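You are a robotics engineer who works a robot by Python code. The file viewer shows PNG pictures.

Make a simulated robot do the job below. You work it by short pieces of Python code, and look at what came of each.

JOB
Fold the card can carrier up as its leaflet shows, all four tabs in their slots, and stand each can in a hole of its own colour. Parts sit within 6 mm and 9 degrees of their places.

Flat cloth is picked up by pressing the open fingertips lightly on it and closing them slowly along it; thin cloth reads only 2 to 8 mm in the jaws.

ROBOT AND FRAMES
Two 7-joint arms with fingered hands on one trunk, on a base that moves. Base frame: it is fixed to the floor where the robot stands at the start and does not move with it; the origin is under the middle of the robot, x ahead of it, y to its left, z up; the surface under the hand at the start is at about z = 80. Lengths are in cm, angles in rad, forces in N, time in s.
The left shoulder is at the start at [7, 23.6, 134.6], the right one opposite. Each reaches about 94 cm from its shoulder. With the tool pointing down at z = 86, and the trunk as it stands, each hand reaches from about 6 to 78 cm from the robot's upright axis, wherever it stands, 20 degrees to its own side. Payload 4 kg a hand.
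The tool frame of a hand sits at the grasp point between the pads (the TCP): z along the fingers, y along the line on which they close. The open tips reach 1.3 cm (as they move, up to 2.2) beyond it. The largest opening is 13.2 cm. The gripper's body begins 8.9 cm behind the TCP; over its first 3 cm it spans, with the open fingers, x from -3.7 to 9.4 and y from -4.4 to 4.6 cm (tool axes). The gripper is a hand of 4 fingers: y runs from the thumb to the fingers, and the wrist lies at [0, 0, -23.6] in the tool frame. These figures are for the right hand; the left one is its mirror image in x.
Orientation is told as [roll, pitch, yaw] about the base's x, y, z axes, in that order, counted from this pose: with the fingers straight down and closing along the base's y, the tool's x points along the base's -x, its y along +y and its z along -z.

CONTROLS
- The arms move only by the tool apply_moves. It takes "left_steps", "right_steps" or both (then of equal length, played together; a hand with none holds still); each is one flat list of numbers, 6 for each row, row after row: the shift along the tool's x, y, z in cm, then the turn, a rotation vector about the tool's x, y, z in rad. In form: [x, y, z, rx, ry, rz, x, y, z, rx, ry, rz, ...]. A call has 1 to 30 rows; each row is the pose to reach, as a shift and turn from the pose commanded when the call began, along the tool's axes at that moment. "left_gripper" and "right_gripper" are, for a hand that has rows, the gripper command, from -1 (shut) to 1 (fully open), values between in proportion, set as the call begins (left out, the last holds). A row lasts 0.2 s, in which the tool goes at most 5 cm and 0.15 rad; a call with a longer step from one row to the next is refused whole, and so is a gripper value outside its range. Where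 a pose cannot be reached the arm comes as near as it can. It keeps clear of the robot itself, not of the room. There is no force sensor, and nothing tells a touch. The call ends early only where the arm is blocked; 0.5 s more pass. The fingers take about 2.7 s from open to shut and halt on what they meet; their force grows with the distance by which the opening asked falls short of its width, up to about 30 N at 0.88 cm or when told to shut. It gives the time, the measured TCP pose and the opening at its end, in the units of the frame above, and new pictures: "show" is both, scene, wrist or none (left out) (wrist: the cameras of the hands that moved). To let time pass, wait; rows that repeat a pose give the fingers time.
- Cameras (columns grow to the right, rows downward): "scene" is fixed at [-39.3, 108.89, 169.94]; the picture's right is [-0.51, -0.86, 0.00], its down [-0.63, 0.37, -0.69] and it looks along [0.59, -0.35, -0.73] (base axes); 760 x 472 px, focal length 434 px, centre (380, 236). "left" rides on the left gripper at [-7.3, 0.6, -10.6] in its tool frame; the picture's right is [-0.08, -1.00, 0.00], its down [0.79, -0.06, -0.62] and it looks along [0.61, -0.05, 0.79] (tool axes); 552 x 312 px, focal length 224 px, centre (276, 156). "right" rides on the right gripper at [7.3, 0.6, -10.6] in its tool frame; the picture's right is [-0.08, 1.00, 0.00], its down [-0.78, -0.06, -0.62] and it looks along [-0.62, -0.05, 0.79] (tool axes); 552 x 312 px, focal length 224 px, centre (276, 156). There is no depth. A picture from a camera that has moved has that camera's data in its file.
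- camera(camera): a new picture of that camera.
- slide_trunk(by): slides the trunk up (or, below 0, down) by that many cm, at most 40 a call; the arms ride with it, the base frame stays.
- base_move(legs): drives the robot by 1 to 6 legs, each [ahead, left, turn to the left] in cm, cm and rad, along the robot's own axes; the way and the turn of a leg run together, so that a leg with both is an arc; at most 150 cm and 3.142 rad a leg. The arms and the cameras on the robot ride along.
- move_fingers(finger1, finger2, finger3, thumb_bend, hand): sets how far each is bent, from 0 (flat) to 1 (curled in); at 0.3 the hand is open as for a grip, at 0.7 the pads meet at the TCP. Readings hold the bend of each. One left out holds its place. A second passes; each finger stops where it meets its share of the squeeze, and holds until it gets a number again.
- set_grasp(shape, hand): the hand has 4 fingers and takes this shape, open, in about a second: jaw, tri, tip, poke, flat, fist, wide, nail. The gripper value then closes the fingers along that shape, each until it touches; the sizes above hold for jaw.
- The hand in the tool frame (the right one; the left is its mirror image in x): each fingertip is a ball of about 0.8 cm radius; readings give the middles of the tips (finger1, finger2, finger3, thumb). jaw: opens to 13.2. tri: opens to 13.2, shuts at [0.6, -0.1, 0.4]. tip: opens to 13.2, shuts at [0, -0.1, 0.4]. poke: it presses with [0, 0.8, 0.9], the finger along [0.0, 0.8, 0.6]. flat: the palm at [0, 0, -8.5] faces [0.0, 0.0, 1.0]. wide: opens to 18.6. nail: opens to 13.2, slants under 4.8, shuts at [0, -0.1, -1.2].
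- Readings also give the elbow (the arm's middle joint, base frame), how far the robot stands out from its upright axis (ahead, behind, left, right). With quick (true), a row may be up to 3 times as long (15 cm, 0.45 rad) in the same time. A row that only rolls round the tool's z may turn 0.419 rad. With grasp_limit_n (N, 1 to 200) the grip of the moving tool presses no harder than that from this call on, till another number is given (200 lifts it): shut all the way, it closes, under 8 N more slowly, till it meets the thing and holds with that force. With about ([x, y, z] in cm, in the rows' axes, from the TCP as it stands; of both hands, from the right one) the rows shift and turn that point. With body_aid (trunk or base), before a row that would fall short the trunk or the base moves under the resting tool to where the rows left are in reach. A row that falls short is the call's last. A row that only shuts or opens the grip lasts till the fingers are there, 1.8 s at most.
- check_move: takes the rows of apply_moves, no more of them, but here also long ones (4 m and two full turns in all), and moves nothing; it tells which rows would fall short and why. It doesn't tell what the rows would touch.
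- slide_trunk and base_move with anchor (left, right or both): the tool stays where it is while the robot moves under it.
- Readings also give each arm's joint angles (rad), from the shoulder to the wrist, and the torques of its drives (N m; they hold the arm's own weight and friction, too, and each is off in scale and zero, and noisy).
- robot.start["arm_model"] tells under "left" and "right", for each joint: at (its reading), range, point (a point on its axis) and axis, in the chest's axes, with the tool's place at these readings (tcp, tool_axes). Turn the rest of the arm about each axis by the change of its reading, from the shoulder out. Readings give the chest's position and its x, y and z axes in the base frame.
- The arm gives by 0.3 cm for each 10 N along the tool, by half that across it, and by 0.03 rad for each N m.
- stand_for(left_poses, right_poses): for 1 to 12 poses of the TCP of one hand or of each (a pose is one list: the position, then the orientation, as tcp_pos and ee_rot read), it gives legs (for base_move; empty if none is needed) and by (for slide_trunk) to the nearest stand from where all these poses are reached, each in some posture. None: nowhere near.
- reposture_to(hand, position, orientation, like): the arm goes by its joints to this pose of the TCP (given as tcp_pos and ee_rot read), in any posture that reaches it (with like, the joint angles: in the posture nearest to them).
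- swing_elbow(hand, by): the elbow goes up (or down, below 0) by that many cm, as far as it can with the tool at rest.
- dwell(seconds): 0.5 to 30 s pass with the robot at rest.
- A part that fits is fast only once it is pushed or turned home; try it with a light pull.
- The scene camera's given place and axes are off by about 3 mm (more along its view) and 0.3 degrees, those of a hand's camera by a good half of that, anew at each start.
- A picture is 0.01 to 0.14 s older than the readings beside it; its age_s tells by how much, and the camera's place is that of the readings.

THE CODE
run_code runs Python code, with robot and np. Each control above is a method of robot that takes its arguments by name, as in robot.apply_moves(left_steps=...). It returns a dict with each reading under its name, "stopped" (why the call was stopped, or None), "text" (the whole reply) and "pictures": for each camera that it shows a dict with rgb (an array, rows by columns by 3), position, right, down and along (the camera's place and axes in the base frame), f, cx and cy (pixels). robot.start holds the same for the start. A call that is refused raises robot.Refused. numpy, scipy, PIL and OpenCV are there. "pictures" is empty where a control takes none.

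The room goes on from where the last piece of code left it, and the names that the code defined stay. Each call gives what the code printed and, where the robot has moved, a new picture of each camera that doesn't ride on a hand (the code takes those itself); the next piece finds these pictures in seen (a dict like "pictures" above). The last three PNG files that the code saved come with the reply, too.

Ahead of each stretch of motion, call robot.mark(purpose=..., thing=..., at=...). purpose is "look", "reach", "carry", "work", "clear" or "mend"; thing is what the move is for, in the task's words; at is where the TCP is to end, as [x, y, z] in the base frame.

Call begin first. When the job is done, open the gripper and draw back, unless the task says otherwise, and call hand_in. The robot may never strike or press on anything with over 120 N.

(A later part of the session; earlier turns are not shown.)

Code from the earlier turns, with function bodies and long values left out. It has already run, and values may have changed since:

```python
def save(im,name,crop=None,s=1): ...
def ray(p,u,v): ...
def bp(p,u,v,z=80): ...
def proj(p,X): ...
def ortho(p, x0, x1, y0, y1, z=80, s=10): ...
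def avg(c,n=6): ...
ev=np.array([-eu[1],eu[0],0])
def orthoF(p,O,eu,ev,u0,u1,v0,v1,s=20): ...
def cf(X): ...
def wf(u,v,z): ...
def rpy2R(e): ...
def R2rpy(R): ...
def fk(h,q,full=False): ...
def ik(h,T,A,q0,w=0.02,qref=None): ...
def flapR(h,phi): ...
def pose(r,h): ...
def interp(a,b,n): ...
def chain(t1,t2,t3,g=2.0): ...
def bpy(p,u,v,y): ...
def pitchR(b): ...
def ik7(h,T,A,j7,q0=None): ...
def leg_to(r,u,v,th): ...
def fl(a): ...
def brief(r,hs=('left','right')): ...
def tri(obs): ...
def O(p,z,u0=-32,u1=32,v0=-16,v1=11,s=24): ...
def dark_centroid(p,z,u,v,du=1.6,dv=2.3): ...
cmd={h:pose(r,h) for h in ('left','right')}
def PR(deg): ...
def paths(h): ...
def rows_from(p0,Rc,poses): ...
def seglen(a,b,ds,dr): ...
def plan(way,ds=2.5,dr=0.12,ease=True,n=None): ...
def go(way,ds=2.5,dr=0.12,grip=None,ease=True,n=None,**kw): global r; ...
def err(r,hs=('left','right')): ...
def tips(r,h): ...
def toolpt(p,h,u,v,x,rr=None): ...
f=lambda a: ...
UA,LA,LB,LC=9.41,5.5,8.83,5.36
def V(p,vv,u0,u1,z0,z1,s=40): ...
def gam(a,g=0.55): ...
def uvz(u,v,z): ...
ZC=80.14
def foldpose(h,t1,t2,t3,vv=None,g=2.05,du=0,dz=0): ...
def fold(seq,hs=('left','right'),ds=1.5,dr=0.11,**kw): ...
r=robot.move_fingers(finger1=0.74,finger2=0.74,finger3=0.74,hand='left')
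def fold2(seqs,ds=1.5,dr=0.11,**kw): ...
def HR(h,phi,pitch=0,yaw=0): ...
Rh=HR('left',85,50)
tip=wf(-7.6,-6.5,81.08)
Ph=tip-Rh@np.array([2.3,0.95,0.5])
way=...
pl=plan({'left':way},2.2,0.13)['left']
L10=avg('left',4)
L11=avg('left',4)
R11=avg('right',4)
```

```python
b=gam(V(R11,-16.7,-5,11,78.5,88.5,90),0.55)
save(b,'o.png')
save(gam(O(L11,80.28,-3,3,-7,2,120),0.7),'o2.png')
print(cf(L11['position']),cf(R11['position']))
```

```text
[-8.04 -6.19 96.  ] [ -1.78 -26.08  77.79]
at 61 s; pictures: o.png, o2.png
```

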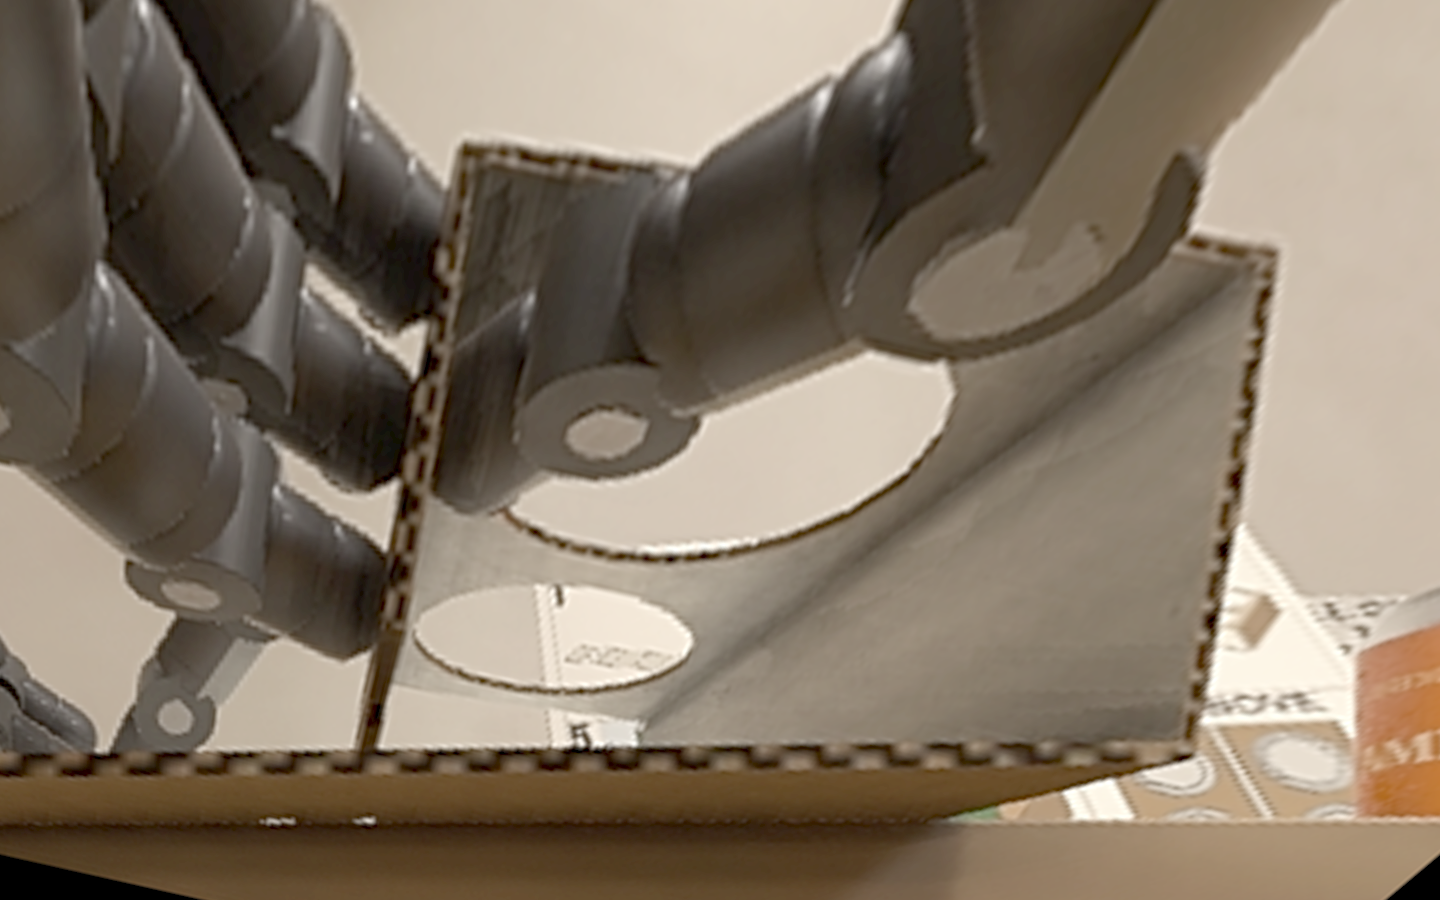

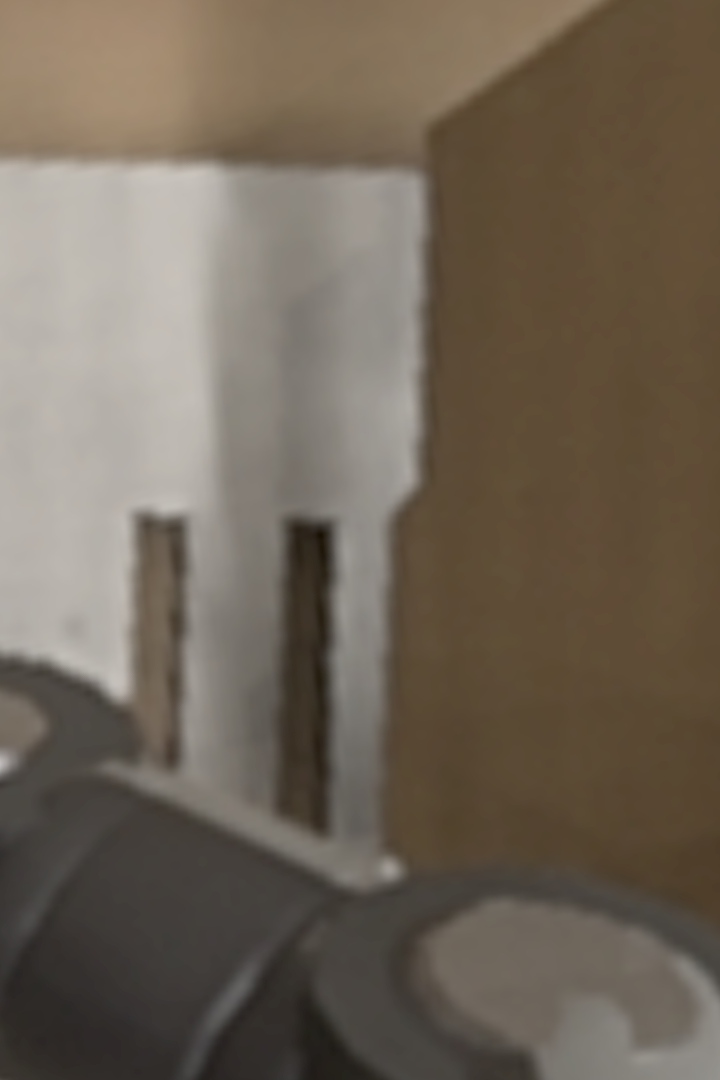

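```python
go({'right':[foldpose('right',87,90,90,du=-0.15)]},n=3,ease=False)
err(r)
L12=avg('left',4); R12=avg('right',4)
save(gam(V(R12,-16.7,-5,11,78.5,88.5,90),0.55),'o.png')
save(gam(O(L12,80.28,-3,3,-7,2,120),0.7),'o2.png')
```

```text
left uvz [-6.86 -4.74 83.03] dev [-0.01  0.26  0.29] rot(u,v,z) deg [ 0.3  -0.05  0.02] w 0.3 tq [11.71, -5.17, -0.07, 5.2, 0.0, 0.09, 0.19]
right uvz [ -0.7  -15.43  84.11] dev [0.03 0.02 0.06] rot(u,v,z) deg [0.03 0.25 0.08] w 0.09 tq [9.57, -5.58, 0.95, 7.33, 0.78, 1.2, 0.09]
at 62 s; pictures: scene, o.png, o2.png
```

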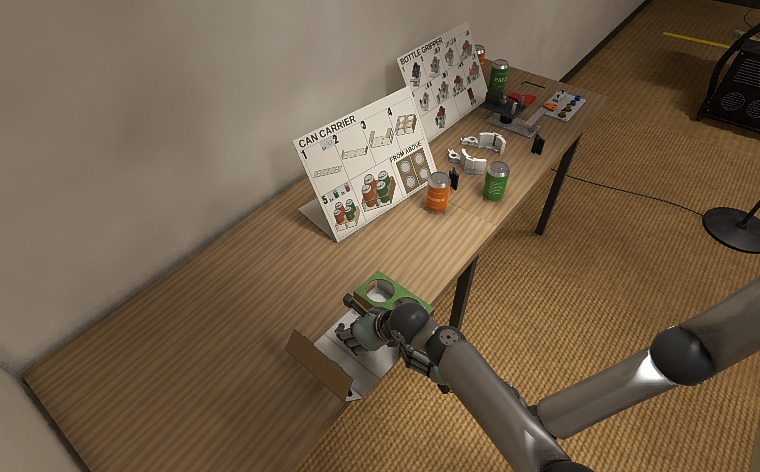

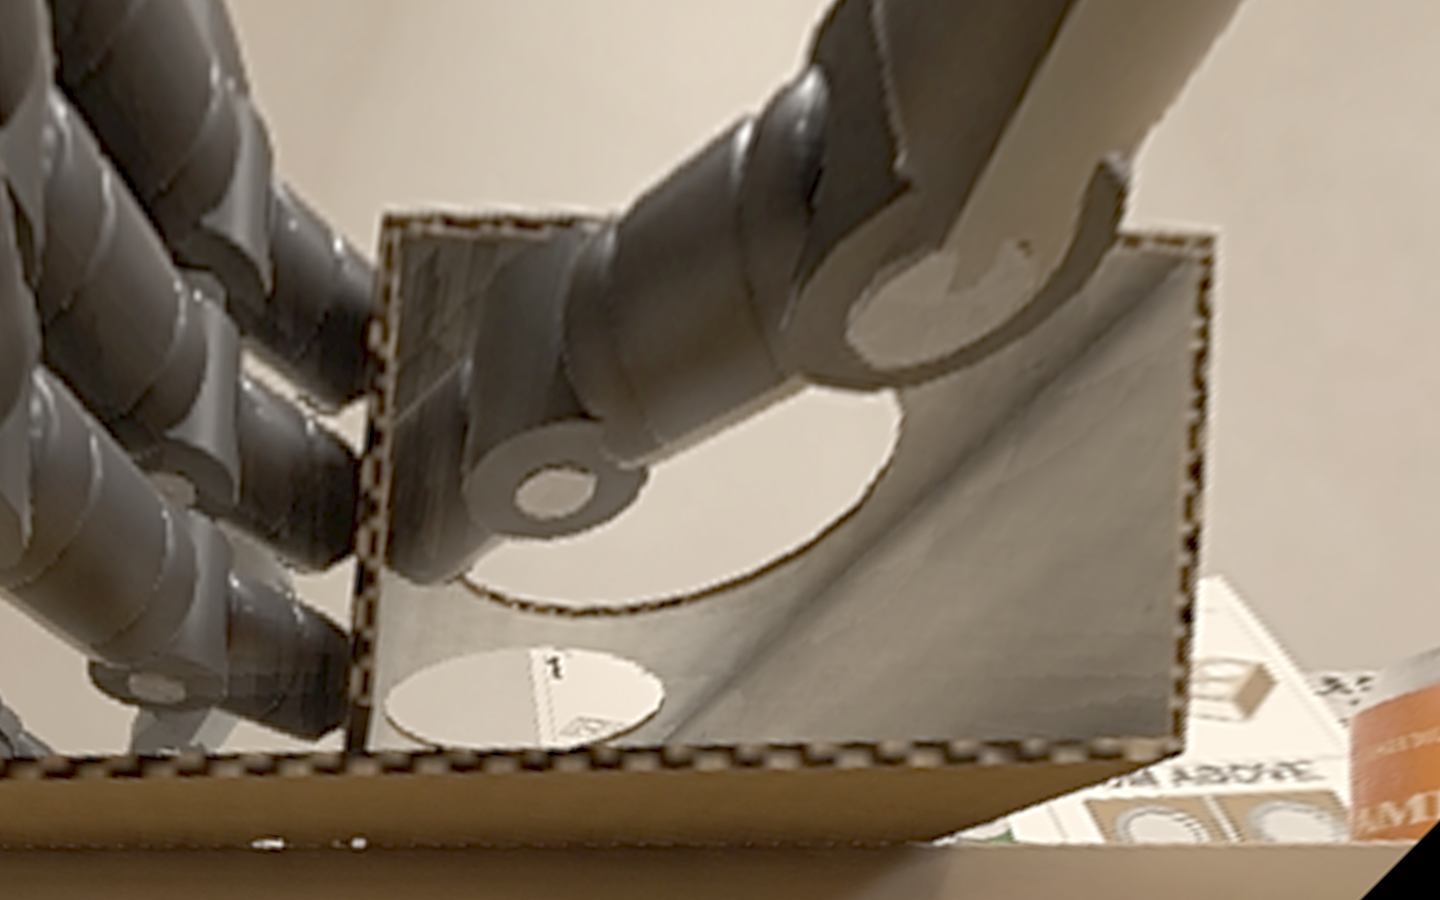

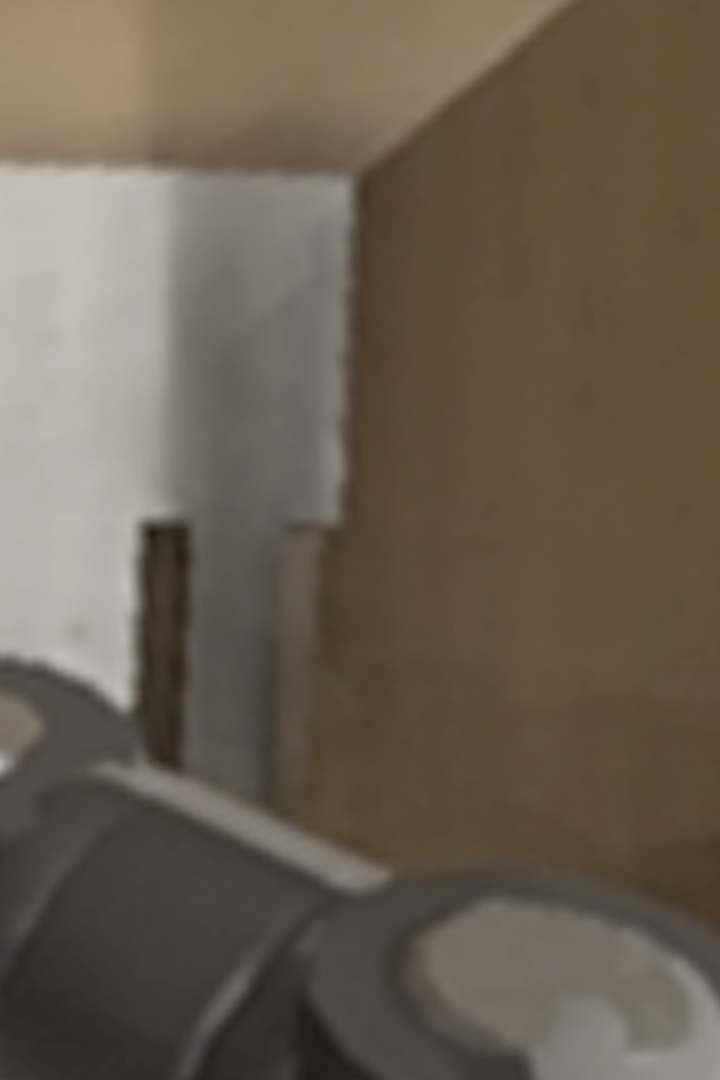

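```python
go({'right':[foldpose('right',88,90,90,du=-0.25),foldpose('right',90,90,90,du=-0.27,dz=-0.15)]},n=4,ease=False)
err(r); print(r['right_fingertips'])
L12=avg('left',4); R12=avg('right',4)
save(gam(V(R12,-16.7,-5,11,78.5,88.5,90),0.55),'o.png')
save(gam(O(L12,80.28,-3,3,-7,2,120),0.7),'o2.png')
save(L12,'l.png',None,2.5)
```

```text
left uvz [-6.85 -4.76 83.05] dev [0.01 0.25 0.31] rot(u,v,z) deg [ 0.3  -0.05  0.02] w 0.29 tq [11.84, -4.92, -0.02, 5.12, 0.07, 0.06, 0.18]
right uvz [ -1.09 -15.5   83.61] dev [-0.05 -0.05  0.17] rot(u,v,z) deg [-0.13  0.31  0.31] w 0.09 tq [10.81, -5.2, 2.32, 4.62, 0.99, 0.84, 0.13]
[[2.32, 0.59, 0.49], [-0.05, 0.56, 0.4], [-2.23, 0.38, 0.5], [-0.01, -0.92, 0.18]]
at 64 s; pictures: scene, o.png, o2.png, l.png
```

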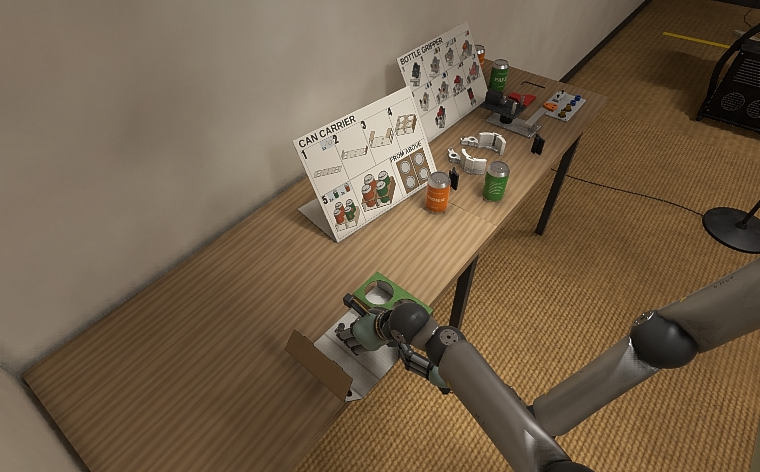

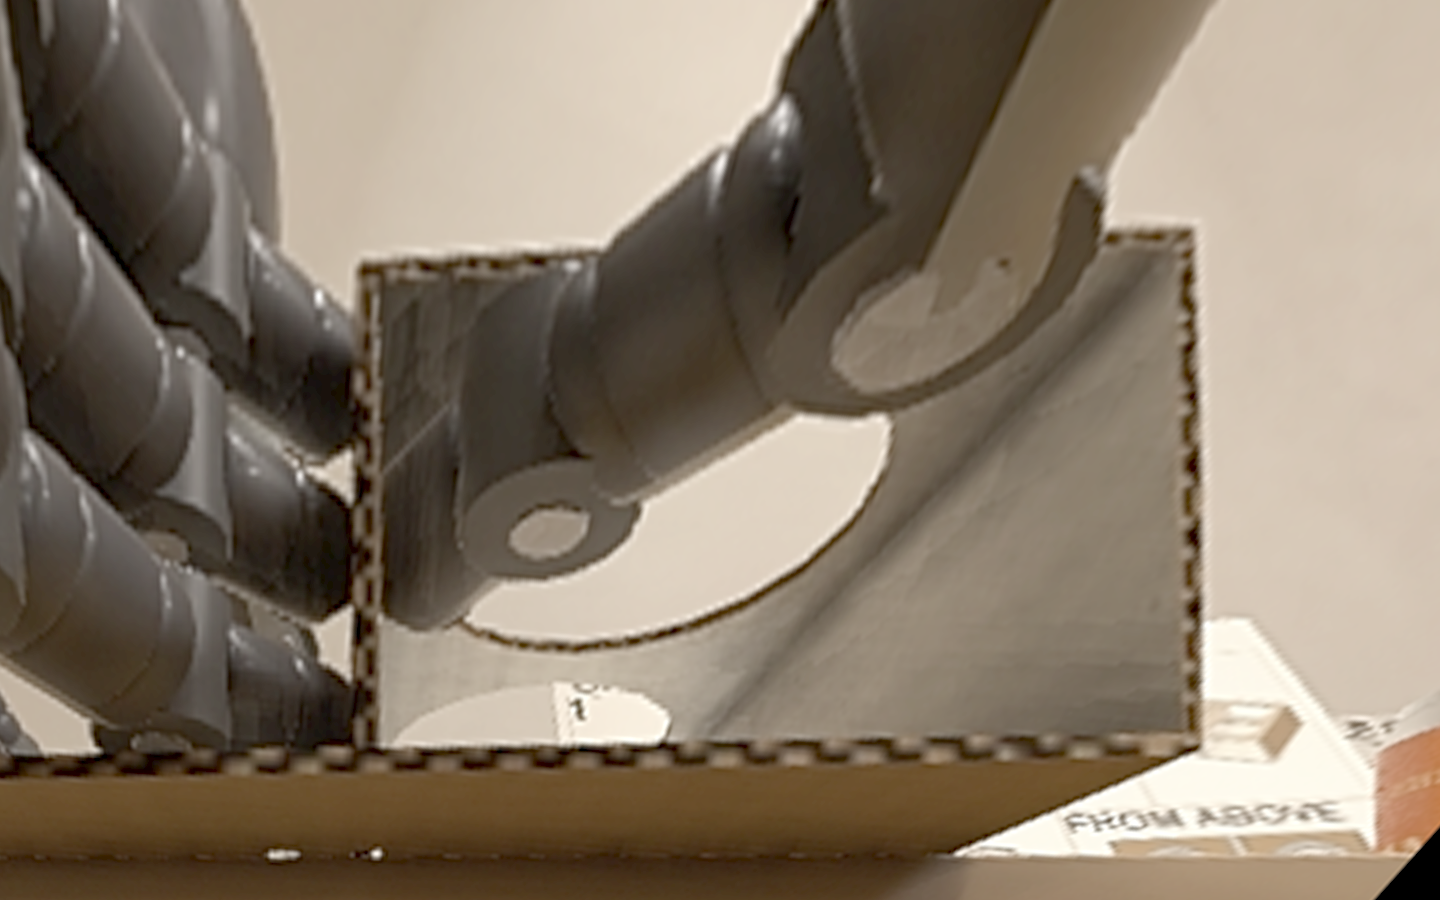

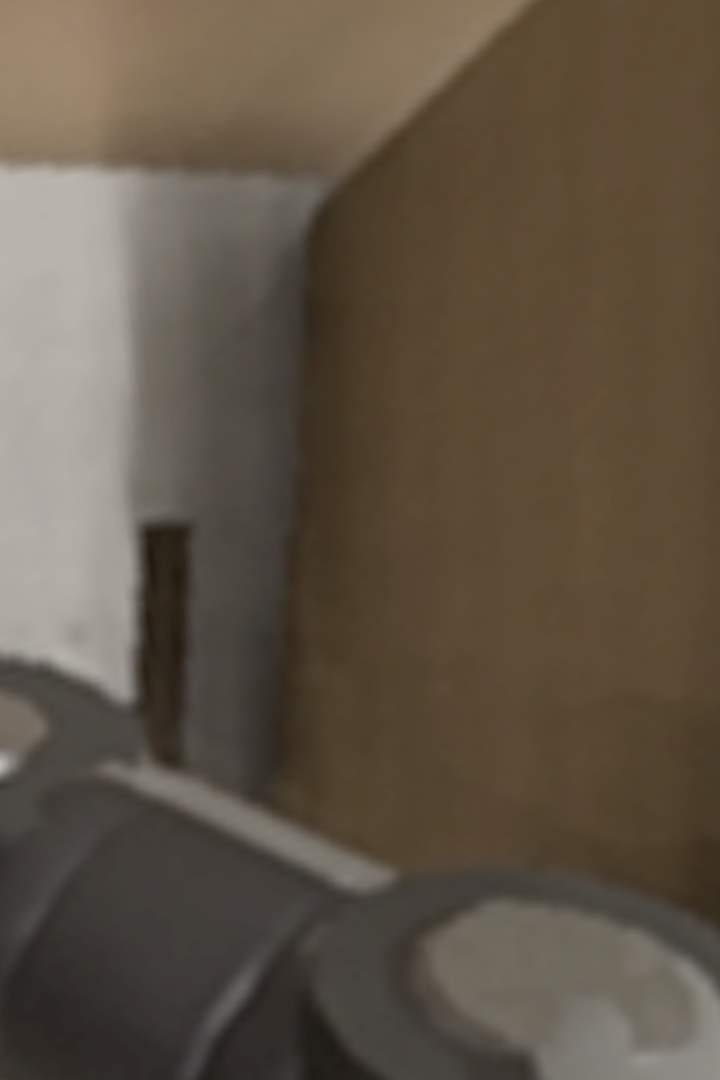

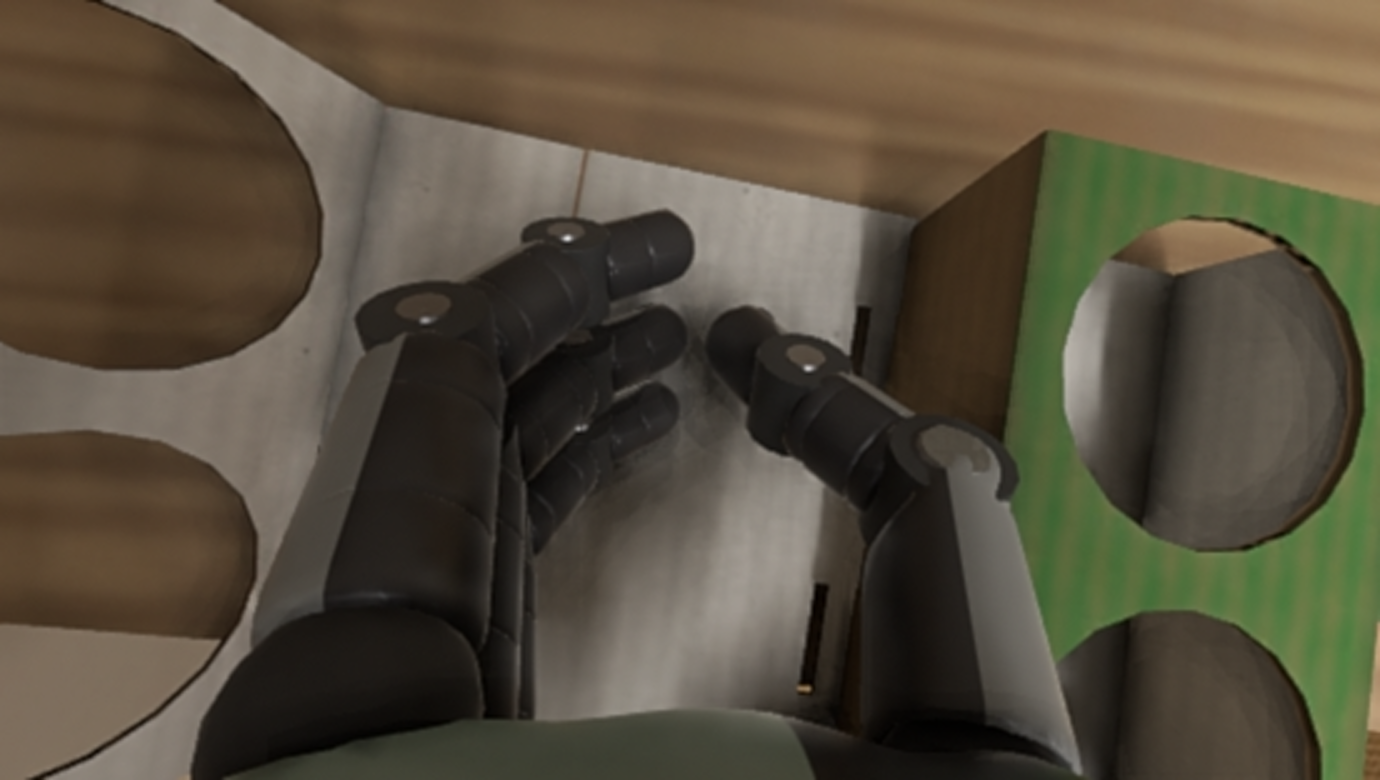

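```python
robot.mark(purpose='clear',thing='right inner wall',at=fl(cmd['right'][0]-4*ev))
go({'right':[cmd['right']]},n=1,grip={'right':-0.8})
err(r); print(r['right_fingertips'])
L13=avg('left',4); R13=avg('right',4)
save(gam(V(R13,-16.7,-5,11,78.5,88.5,90),0.55),'o.png')
save(L13,'l.png',None,2.5)
```

```text
left uvz [-6.86 -4.74 83.05] dev [-0.01  0.26  0.31] rot(u,v,z) deg [ 0.3  -0.05  0.02] w 0.29 tq [11.22, -4.83, -0.65, 5.29, 0.09, 0.11, 0.17]
right uvz [ -1.15 -15.51  83.57] dev [-0.11 -0.06  0.13] rot(u,v,z) deg [-0.23  0.24  0.08] w 1.3 tq [12.2, -4.09, 2.49, 5.03, 1.64, 0.93, 0.11]
[[2.31, 1.45, 0.61], [-0.08, 1.35, 0.52], [-2.28, 1.37, 0.56], [-0.01, -1.72, 0.43]]
at 66 s; pictures: scene, o.png, l.png
```

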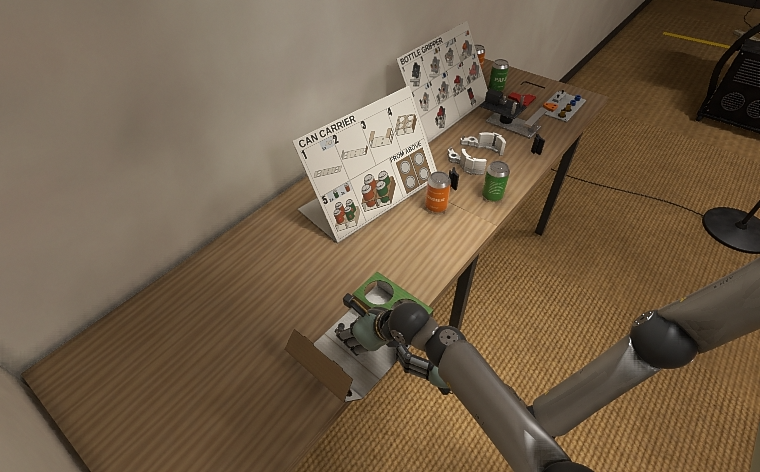

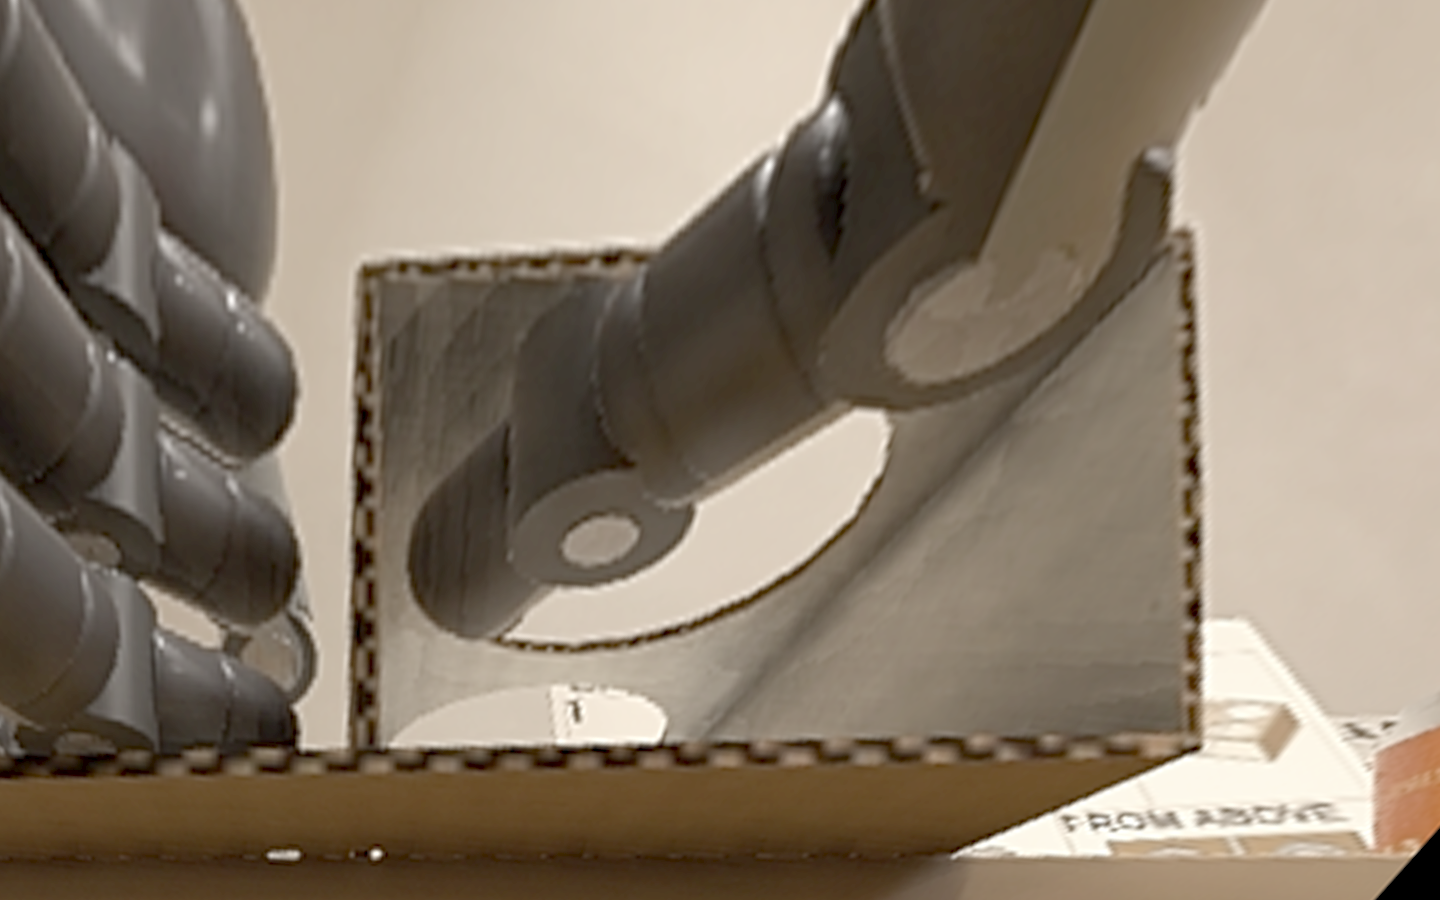

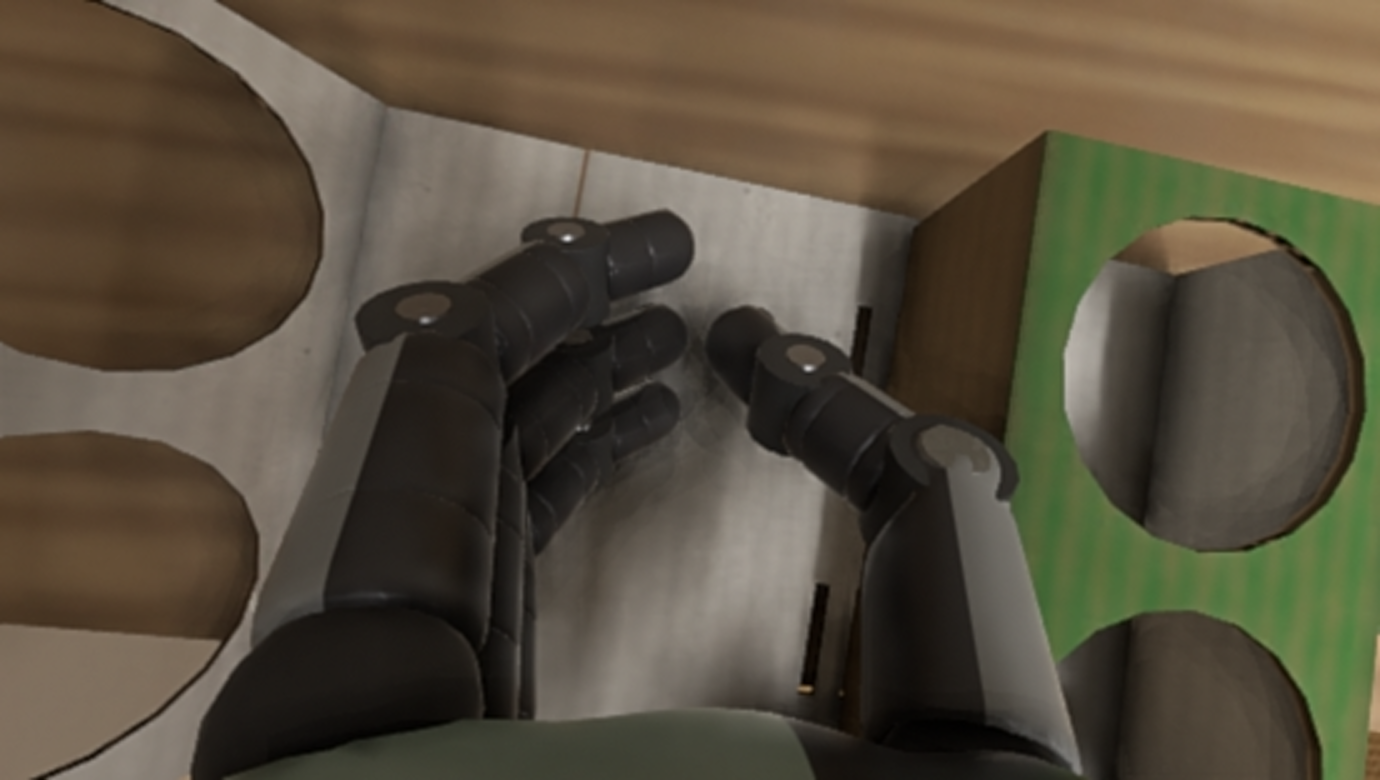

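```python
YAW=-1.35
def CF(u,v,z):   # carrier frame (origin: base centre) -> base frame
    a=np.radians(YAW); return wf(CU+u*np.cos(a)-v*np.sin(a),CV+u*np.sin(a)+v*np.cos(a),z)
CU,CV=-1.1,-8.0
def toppose(t1,t2,vv=-7.72,g=6.2,du=0,dz=0,off=0):
    a=np.radians(t1); b=a+np.radians(t2)
    p=np.array([UA,0])+LA*np.array([np.cos(a),np.sin(a)])+g*np.array([np.cos(b),np.sin(b)])
    R=HR('left',t1+t2+off,0,YAW); return (CF(-p[0]+du,vv,ZC+p[1]+dz)+0.1*R[:,1],R)
Rh2=HR('right',90,50); tip=CF(3.3,0,85.78+0.8); Ph2=tip-Rh2@np.array([-2.3,0.9,0.5]); print(cf(Ph2))
lp=cmd['left'][0]; rp=cmd['right'][0]
wl=[(lp+uvz(-0.3,-0.8,2.2),HR('left',85,50)),(wf(-8,-10,87.5),HR('left',83,44)),(wf(-10,-17,88.5),HR('left',76,28)),(wf(-14.5,-20.3,87.5),HR('left',66,12)),(wf(-18,-20.3,86),HR('left',58,3)),toppose(0,55,vv=-11.7),toppose(0,55,vv=-11.7)]
wr=[(rp+uvz(0,-3.6,0.2),HR('right',270,0)),(wf(4,-20.5,85.5),HR('right',250,0)),(wf(7,-20,89),HR('right',205,10)),(wf(7,-17.5,91.5),HR('right',160,24)),(wf(4.5,-13,92),HR('right',118,38)),(Ph2+uvz(0.3,-1.5,2.2),HR('right',92,49)),(Ph2+uvz(0,0,0.7),Rh2)]
def spheres(h,P,R,w=2):
    sx=1 if h=='right' else -1; y=w/2+0.9
    s=[(x,y,0.5,0.85) for x in(-2.3,0,2.3)]+[(x,y+1.6,-1.1,1.0) for x in(-2.3,0,2.3)]+[(x,min(y+2.6,5.6),-4.3,1.2) for x in(-2.3,0,2.3)]+[(x,4.3,-7.5,1.3) for x in(-2.3,0,2.3)]
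    s+=[(0,-y,0.4,0.85),(0,-y-1.2,-1.4,1.1),(0,-y-3,-4.4,1.25),(0,-4.2,-7.5,1.3),(0,0,-12,5),(7.5*sx,0.6,-11,2.2),(4.8*sx,0.6,-12,1.2),(0,0,-17,3.8),(0,0,-23.6,5)]
    s=np.array(s); return (R@s[:,:3].T).T+P,s[:,3]
def hdist(a,b,wl=2,wr=2):
    A,ra=spheres('left',*a,wl);B,rb=spheres('right',*b,wr)
    return (np.linalg.norm(A[:,None]-B[None],axis=2)-ra[:,None]-rb[None]).min()
pl=plan({'left':wl,'right':wr},2.2,0.14); print(len(pl['left']))
print([round(hdist(a,b),1) for a,b in zip(pl['left'],pl['right'])])
for a,b in list(zip(pl['left'],pl['right']))[::2]:
    B,rb=spheres('right',*b,1); c=np.array([cf(x) for x in B]); m=(c[:,1]+rb>-16.9)
    print(cf(a[0]),cf(b[0]),'right low over card',(c[m,2]-rb[m]).min() if m.any() else None)
k=len(pl['left']); idx=list(range(1,k,2))+[k-1]
print(robot.check_move(**{h+'_steps':rows_from(*cmd[h],[pl[h][i] for i in idx]) for h in pl})['text'])
print([round(hdist(toppose(*t),(Ph2,Rh2),0.3,0.3),1) for t in [(0,55),(10,70),(25,85),(45,95),(60,105),(67,111),(90,90)]])
```

```text
[ 1.3  -6.64 88.44]
27
[np.float64(2.6), np.float64(4.4), np.float64(4.6), np.float64(5.2), np.float64(6.1), np.float64(5.8), np.float64(5.5), np.float64(5.2), np.float64(5.4), np.float64(5.5), np.float64(4.3), np.float64(3.7), np.float64(4.0), np.float64(5.3), np.float64(7.0), np.float64(9.1), np.float64(10.6), np.float64(12.1), np.float64(12.3), np.float64(12.5), np.float64(12.9), np.float64(13.6), np.float64(14.0), np.float64(14.8), np.float64(15.6), np.float64(16.1), np.float64(16.0)]
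[-6.94 -5.24 83.4 ] [ -1.04 -16.54  83.5 ] right low over card 80.2004658884172
[-7.43 -7.19 85.79] [  0.63 -19.53  84.26] right low over card None
[ -8.1  -10.36  87.55] [  4.15 -20.47  85.68] right low over card None
[ -8.79 -12.77  87.9 ] [  5.19 -20.3   86.89] right low over card None
[ -9.48 -15.19  88.24] [  6.22 -20.13  88.09] right low over card None
[-10.38 -17.28  88.42] [  7.   -19.79  89.21] right low over card None
[-11.9  -18.4   88.08] [  7.   -18.94  90.06] right low over card None
[-13.42 -19.51  87.74] [  7.  -18.1  90.9] right low over card 90.83706812345837
[-14.87 -20.3   87.34] [  6.74 -17.03  91.55] right low over card 89.37763511813519
[-16.13 -20.3   86.8 ] [  5.84 -15.41  91.73] right low over card 89.59687083821383
[-17.39 -20.3   86.26] [  4.94 -13.79  91.91] right low over card 89.92241754222812
[-18.56 -20.    85.76] [  3.66 -11.59  91.61] right low over card 89.18537259329152
[-19.64 -19.41  85.28] [ 2.02 -8.85 90.84] right low over card 88.17493260470143
[-19.92 -19.26  85.16] [ 1.3  -6.64 89.14] right low over card 86.43
every row is in reach
left fingertips at the last pose, as now bent (base frame): [[-8.9, 97.6, 86.4], [-8.4, 96.4, 84.5], [-8.0, 95.2, 82.7], [-8.0, 94.7, 85.7]]
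right fingertips at the last pose, as now bent (base frame): [[13.1, 79.5, 90.3], [11.4, 78.9, 88.8], [9.8, 78.2, 87.4], [10.2, 81.7, 88.9]]
[np.float64(14.8), np.float64(12.2), np.float64(9.8), np.float64(5.7), np.float64(5.0), np.float64(5.3), np.float64(4.2)]
at 66 s; pictures: scene
```

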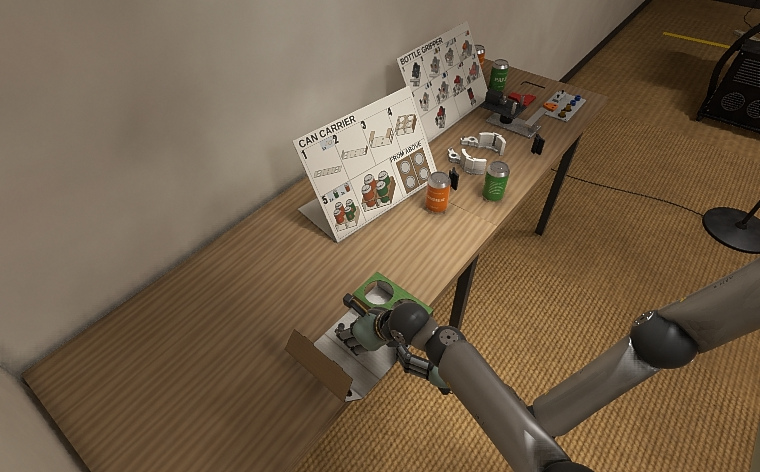

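```python
robot.mark(purpose='reach',thing='orange top panel (left hand) and green top (right hand)',at=fl(toppose(0,55)[0]))
go({'left':wl,'right':wr},ds=2.2,dr=0.14,grip={'left':-0.55})
err(r); brief(r)
L14=avg('left',4); R14=avg('right',4); S14=avg('scene',4)
save(gam(V(L14,-16.3,-27,-9,78,94,70),0.6),'o.png')
save(np.hstack([gam(O(R14,80.28,-18,10,-19,3,28),0.8),gam(O(R14,85.78,-8,12,-19,3,28),0.8)]),'o2.png')
save(R14,'r.png',None,2.5)
```

```text
left uvz [-19.93 -19.05  85.01] dev [-0.02  0.21 -0.15] rot(u,v,z) deg [0.11 0.   0.2 ] w 2.82 tq [4.91, -0.9, 0.63, 8.8, 0.48, 1.06, 0.14]
right uvz [ 1.29 -6.64 89.21] dev [-0.01 -0.    0.07] rot(u,v,z) deg [-0.35  0.09 -0.04] w 1.26 tq [16.63, -3.83, 0.89, 8.84, 0.11, 0.83, 0.09]
t 72.4 stopped None
left uvz [-19.93 -19.05  85.01] w 2.82 q [-0.216, 0.141, -0.311, 1.466, 0.332, 0.321, 2.356] tq [4.91, -0.9, 0.63, 8.8, 0.48, 1.06, 0.14] elb [-27.55 -74.39 100.01]
right uvz [ 1.29 -6.64 89.21] w 1.26 q [0.422, -0.161, -0.548, 1.293, 0.593, -1.061, 1.546] tq [16.63, -3.83, 0.89, 8.84, 0.11, 0.83, 0.09] elb [ 16.55 -53.42 104.59]
at 72 s; pictures: scene, o.png, o2.png, r.png
```

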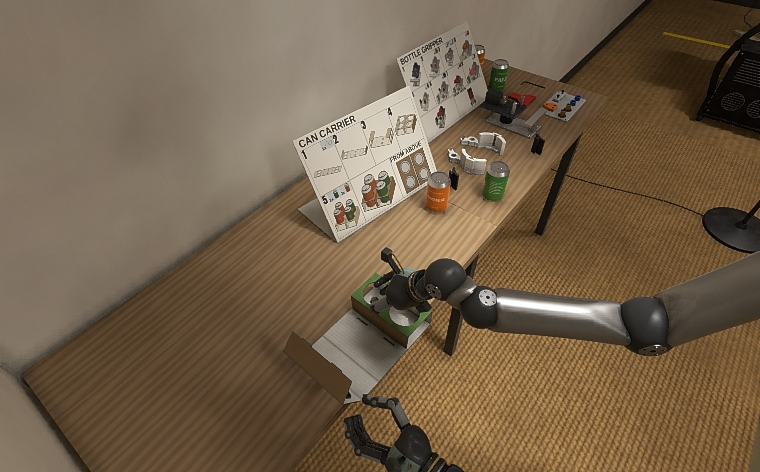

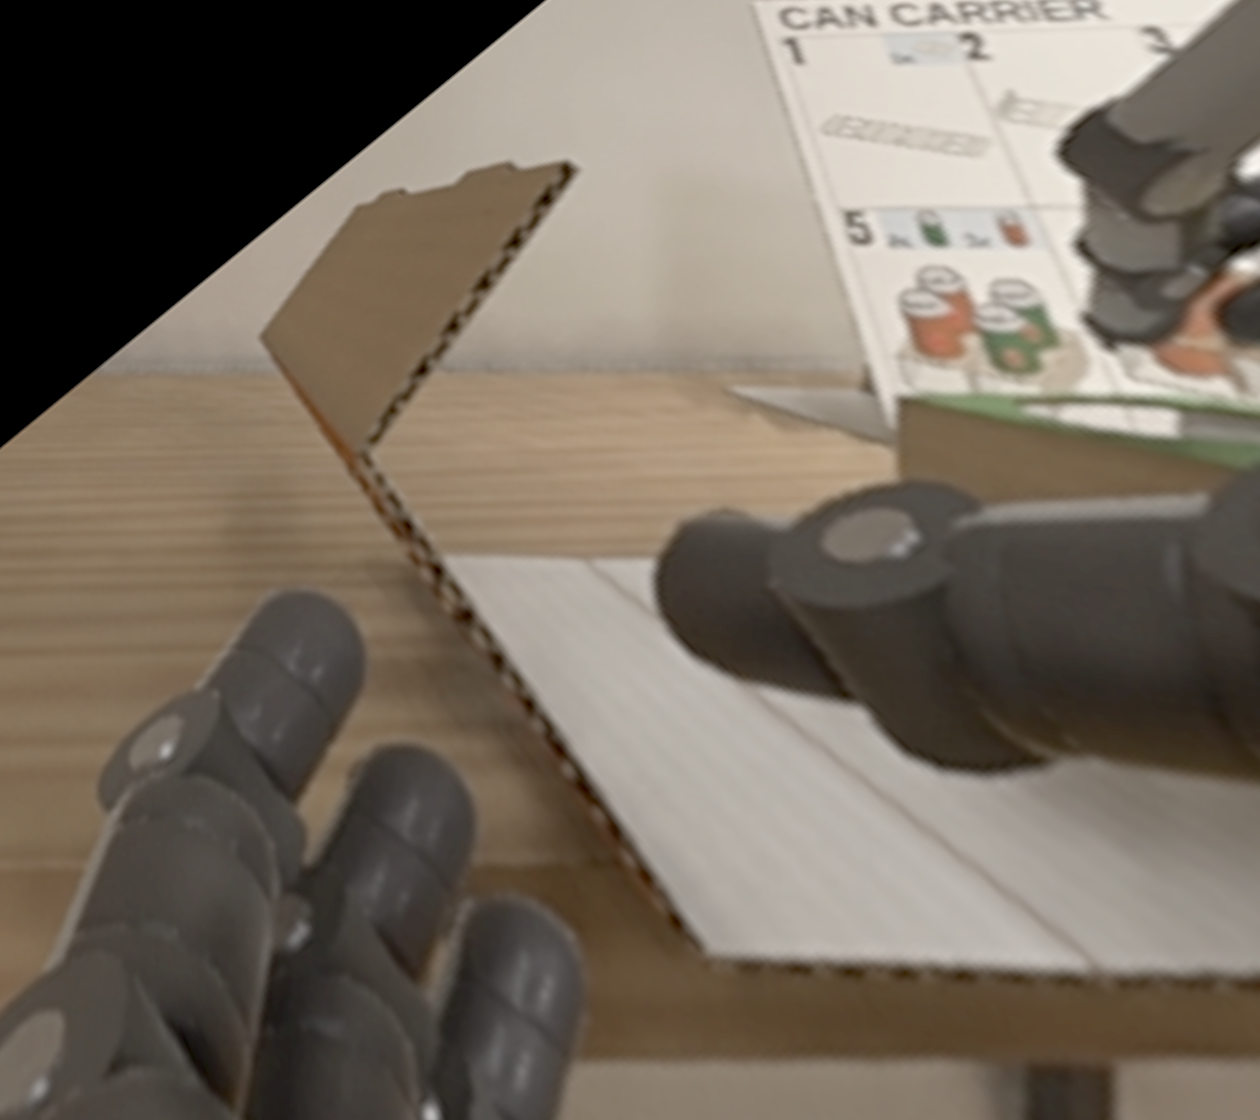

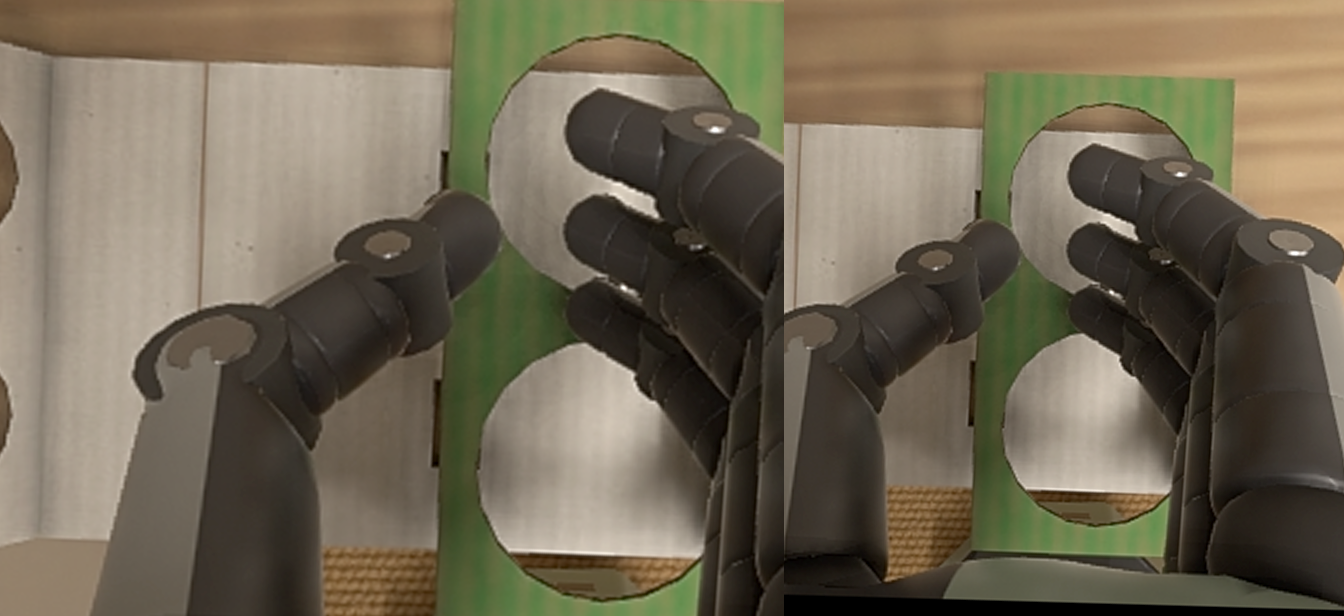

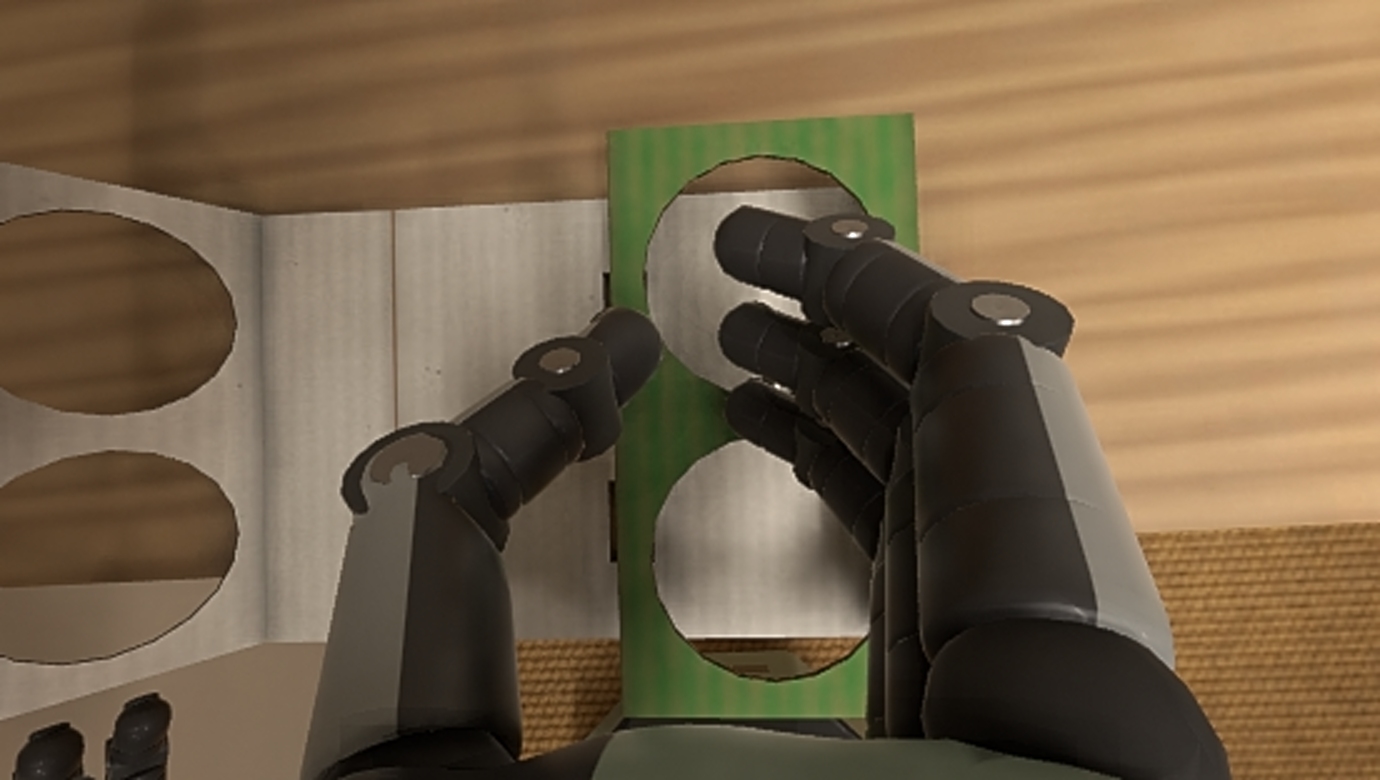

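```python
CU,CV,YAW=-1.58,-8.12,-1.8
cmd['left']=(cmd['left'][0]+uvz(-0.02,0.17,-0.13),cmd['left'][1]); cmd['right']=(cmd['right'][0]+uvz(0,0,0.07),cmd['right'][1])
tip=CF(3.3,0,85.78+0.8); Ph2=tip-Rh2@np.array([-2.3,0.9,0.5]); print(cf(Ph2))
tp=toppose(1.5,54.2,du=-0.08); print(cf(tp[0]))
go({'left':[toppose(1.5,54.2,du=-0.08,vv=-10),toppose(1.5,54.2,du=-0.08,vv=-8.5),tp],'right':[(Ph2+uvz(0,0,0.5),Rh2),(Ph2+uvz(0,0,0.1),Rh2),(Ph2+uvz(0,0,-0.4),Rh2)]},ds=1.0,grip={'left':-0.7,'right':-0.95})
err(r); print(tips(r,'right'))
go({'left':[cmd['left']]},n=1,grip={'left':-1})
err(r); print(r['left_fingertips']); print(tips(r,'left'))
L14=avg('left',4); R14=avg('right',4)
save(gam(V(L14,-16.1,-27,-9,78,94,70),0.6),'o.png')
save(np.hstack([gam(O(R14,80.28,-18,10,-19,3,28),0.8),gam(O(R14,85.78,-8,12,-19,3,28),0.8)]),'o2.png')
```

```text
[ 0.82 -6.78 88.44]
[-20.38 -15.25  85.35]
left uvz [-20.5  -15.23  85.35] dev [-0.12  0.02  0.  ] rot(u,v,z) deg [ 0.13 -0.13  0.32] w 1.98 tq [6.39, 0.09, 0.92, 8.64, 0.44, 0.98, 0.11]
right uvz [ 0.85 -6.72 88.48] dev [0.03 0.06 0.44] rot(u,v,z) deg [-0.01  0.04 -0.08] w 0.33 tq [11.18, -2.68, 1.33, 5.2, -0.25, -0.3, 0.13]
[[ 1.83 -4.61 89.56]
 [ 1.71 -6.42 88.14]
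 [ 1.65 -8.32 86.7 ]
 [-0.31 -6.54 88.31]]
left uvz [-20.48 -15.24  85.35] dev [-0.11  0.01  0.  ] rot(u,v,z) deg [ 0.23 -0.3   0.24] w 0.0 tq [4.74, -0.59, -0.08, 7.9, 0.24, 0.85, 0.09]
right uvz [ 0.74 -6.84 88.59] dev [-0.08 -0.06  0.55] rot(u,v,z) deg [-0.06  0.09 -0.04] w 0.34 tq [11.79, -2.29, 2.01, 4.33, 0.12, -0.17, 0.17]
[[-2.31, 0.78, 0.56], [-0.04, 0.76, 0.53], [2.33, 0.62, 0.45], [-0.05, -0.77, 0.36]]
[[-22.42 -14.64  86.81]
 [-21.12 -14.7   84.95]
 [-19.66 -14.81  83.08]
 [-19.87 -14.9   85.83]]
at 76 s; pictures: scene, o.png, o2.png
```

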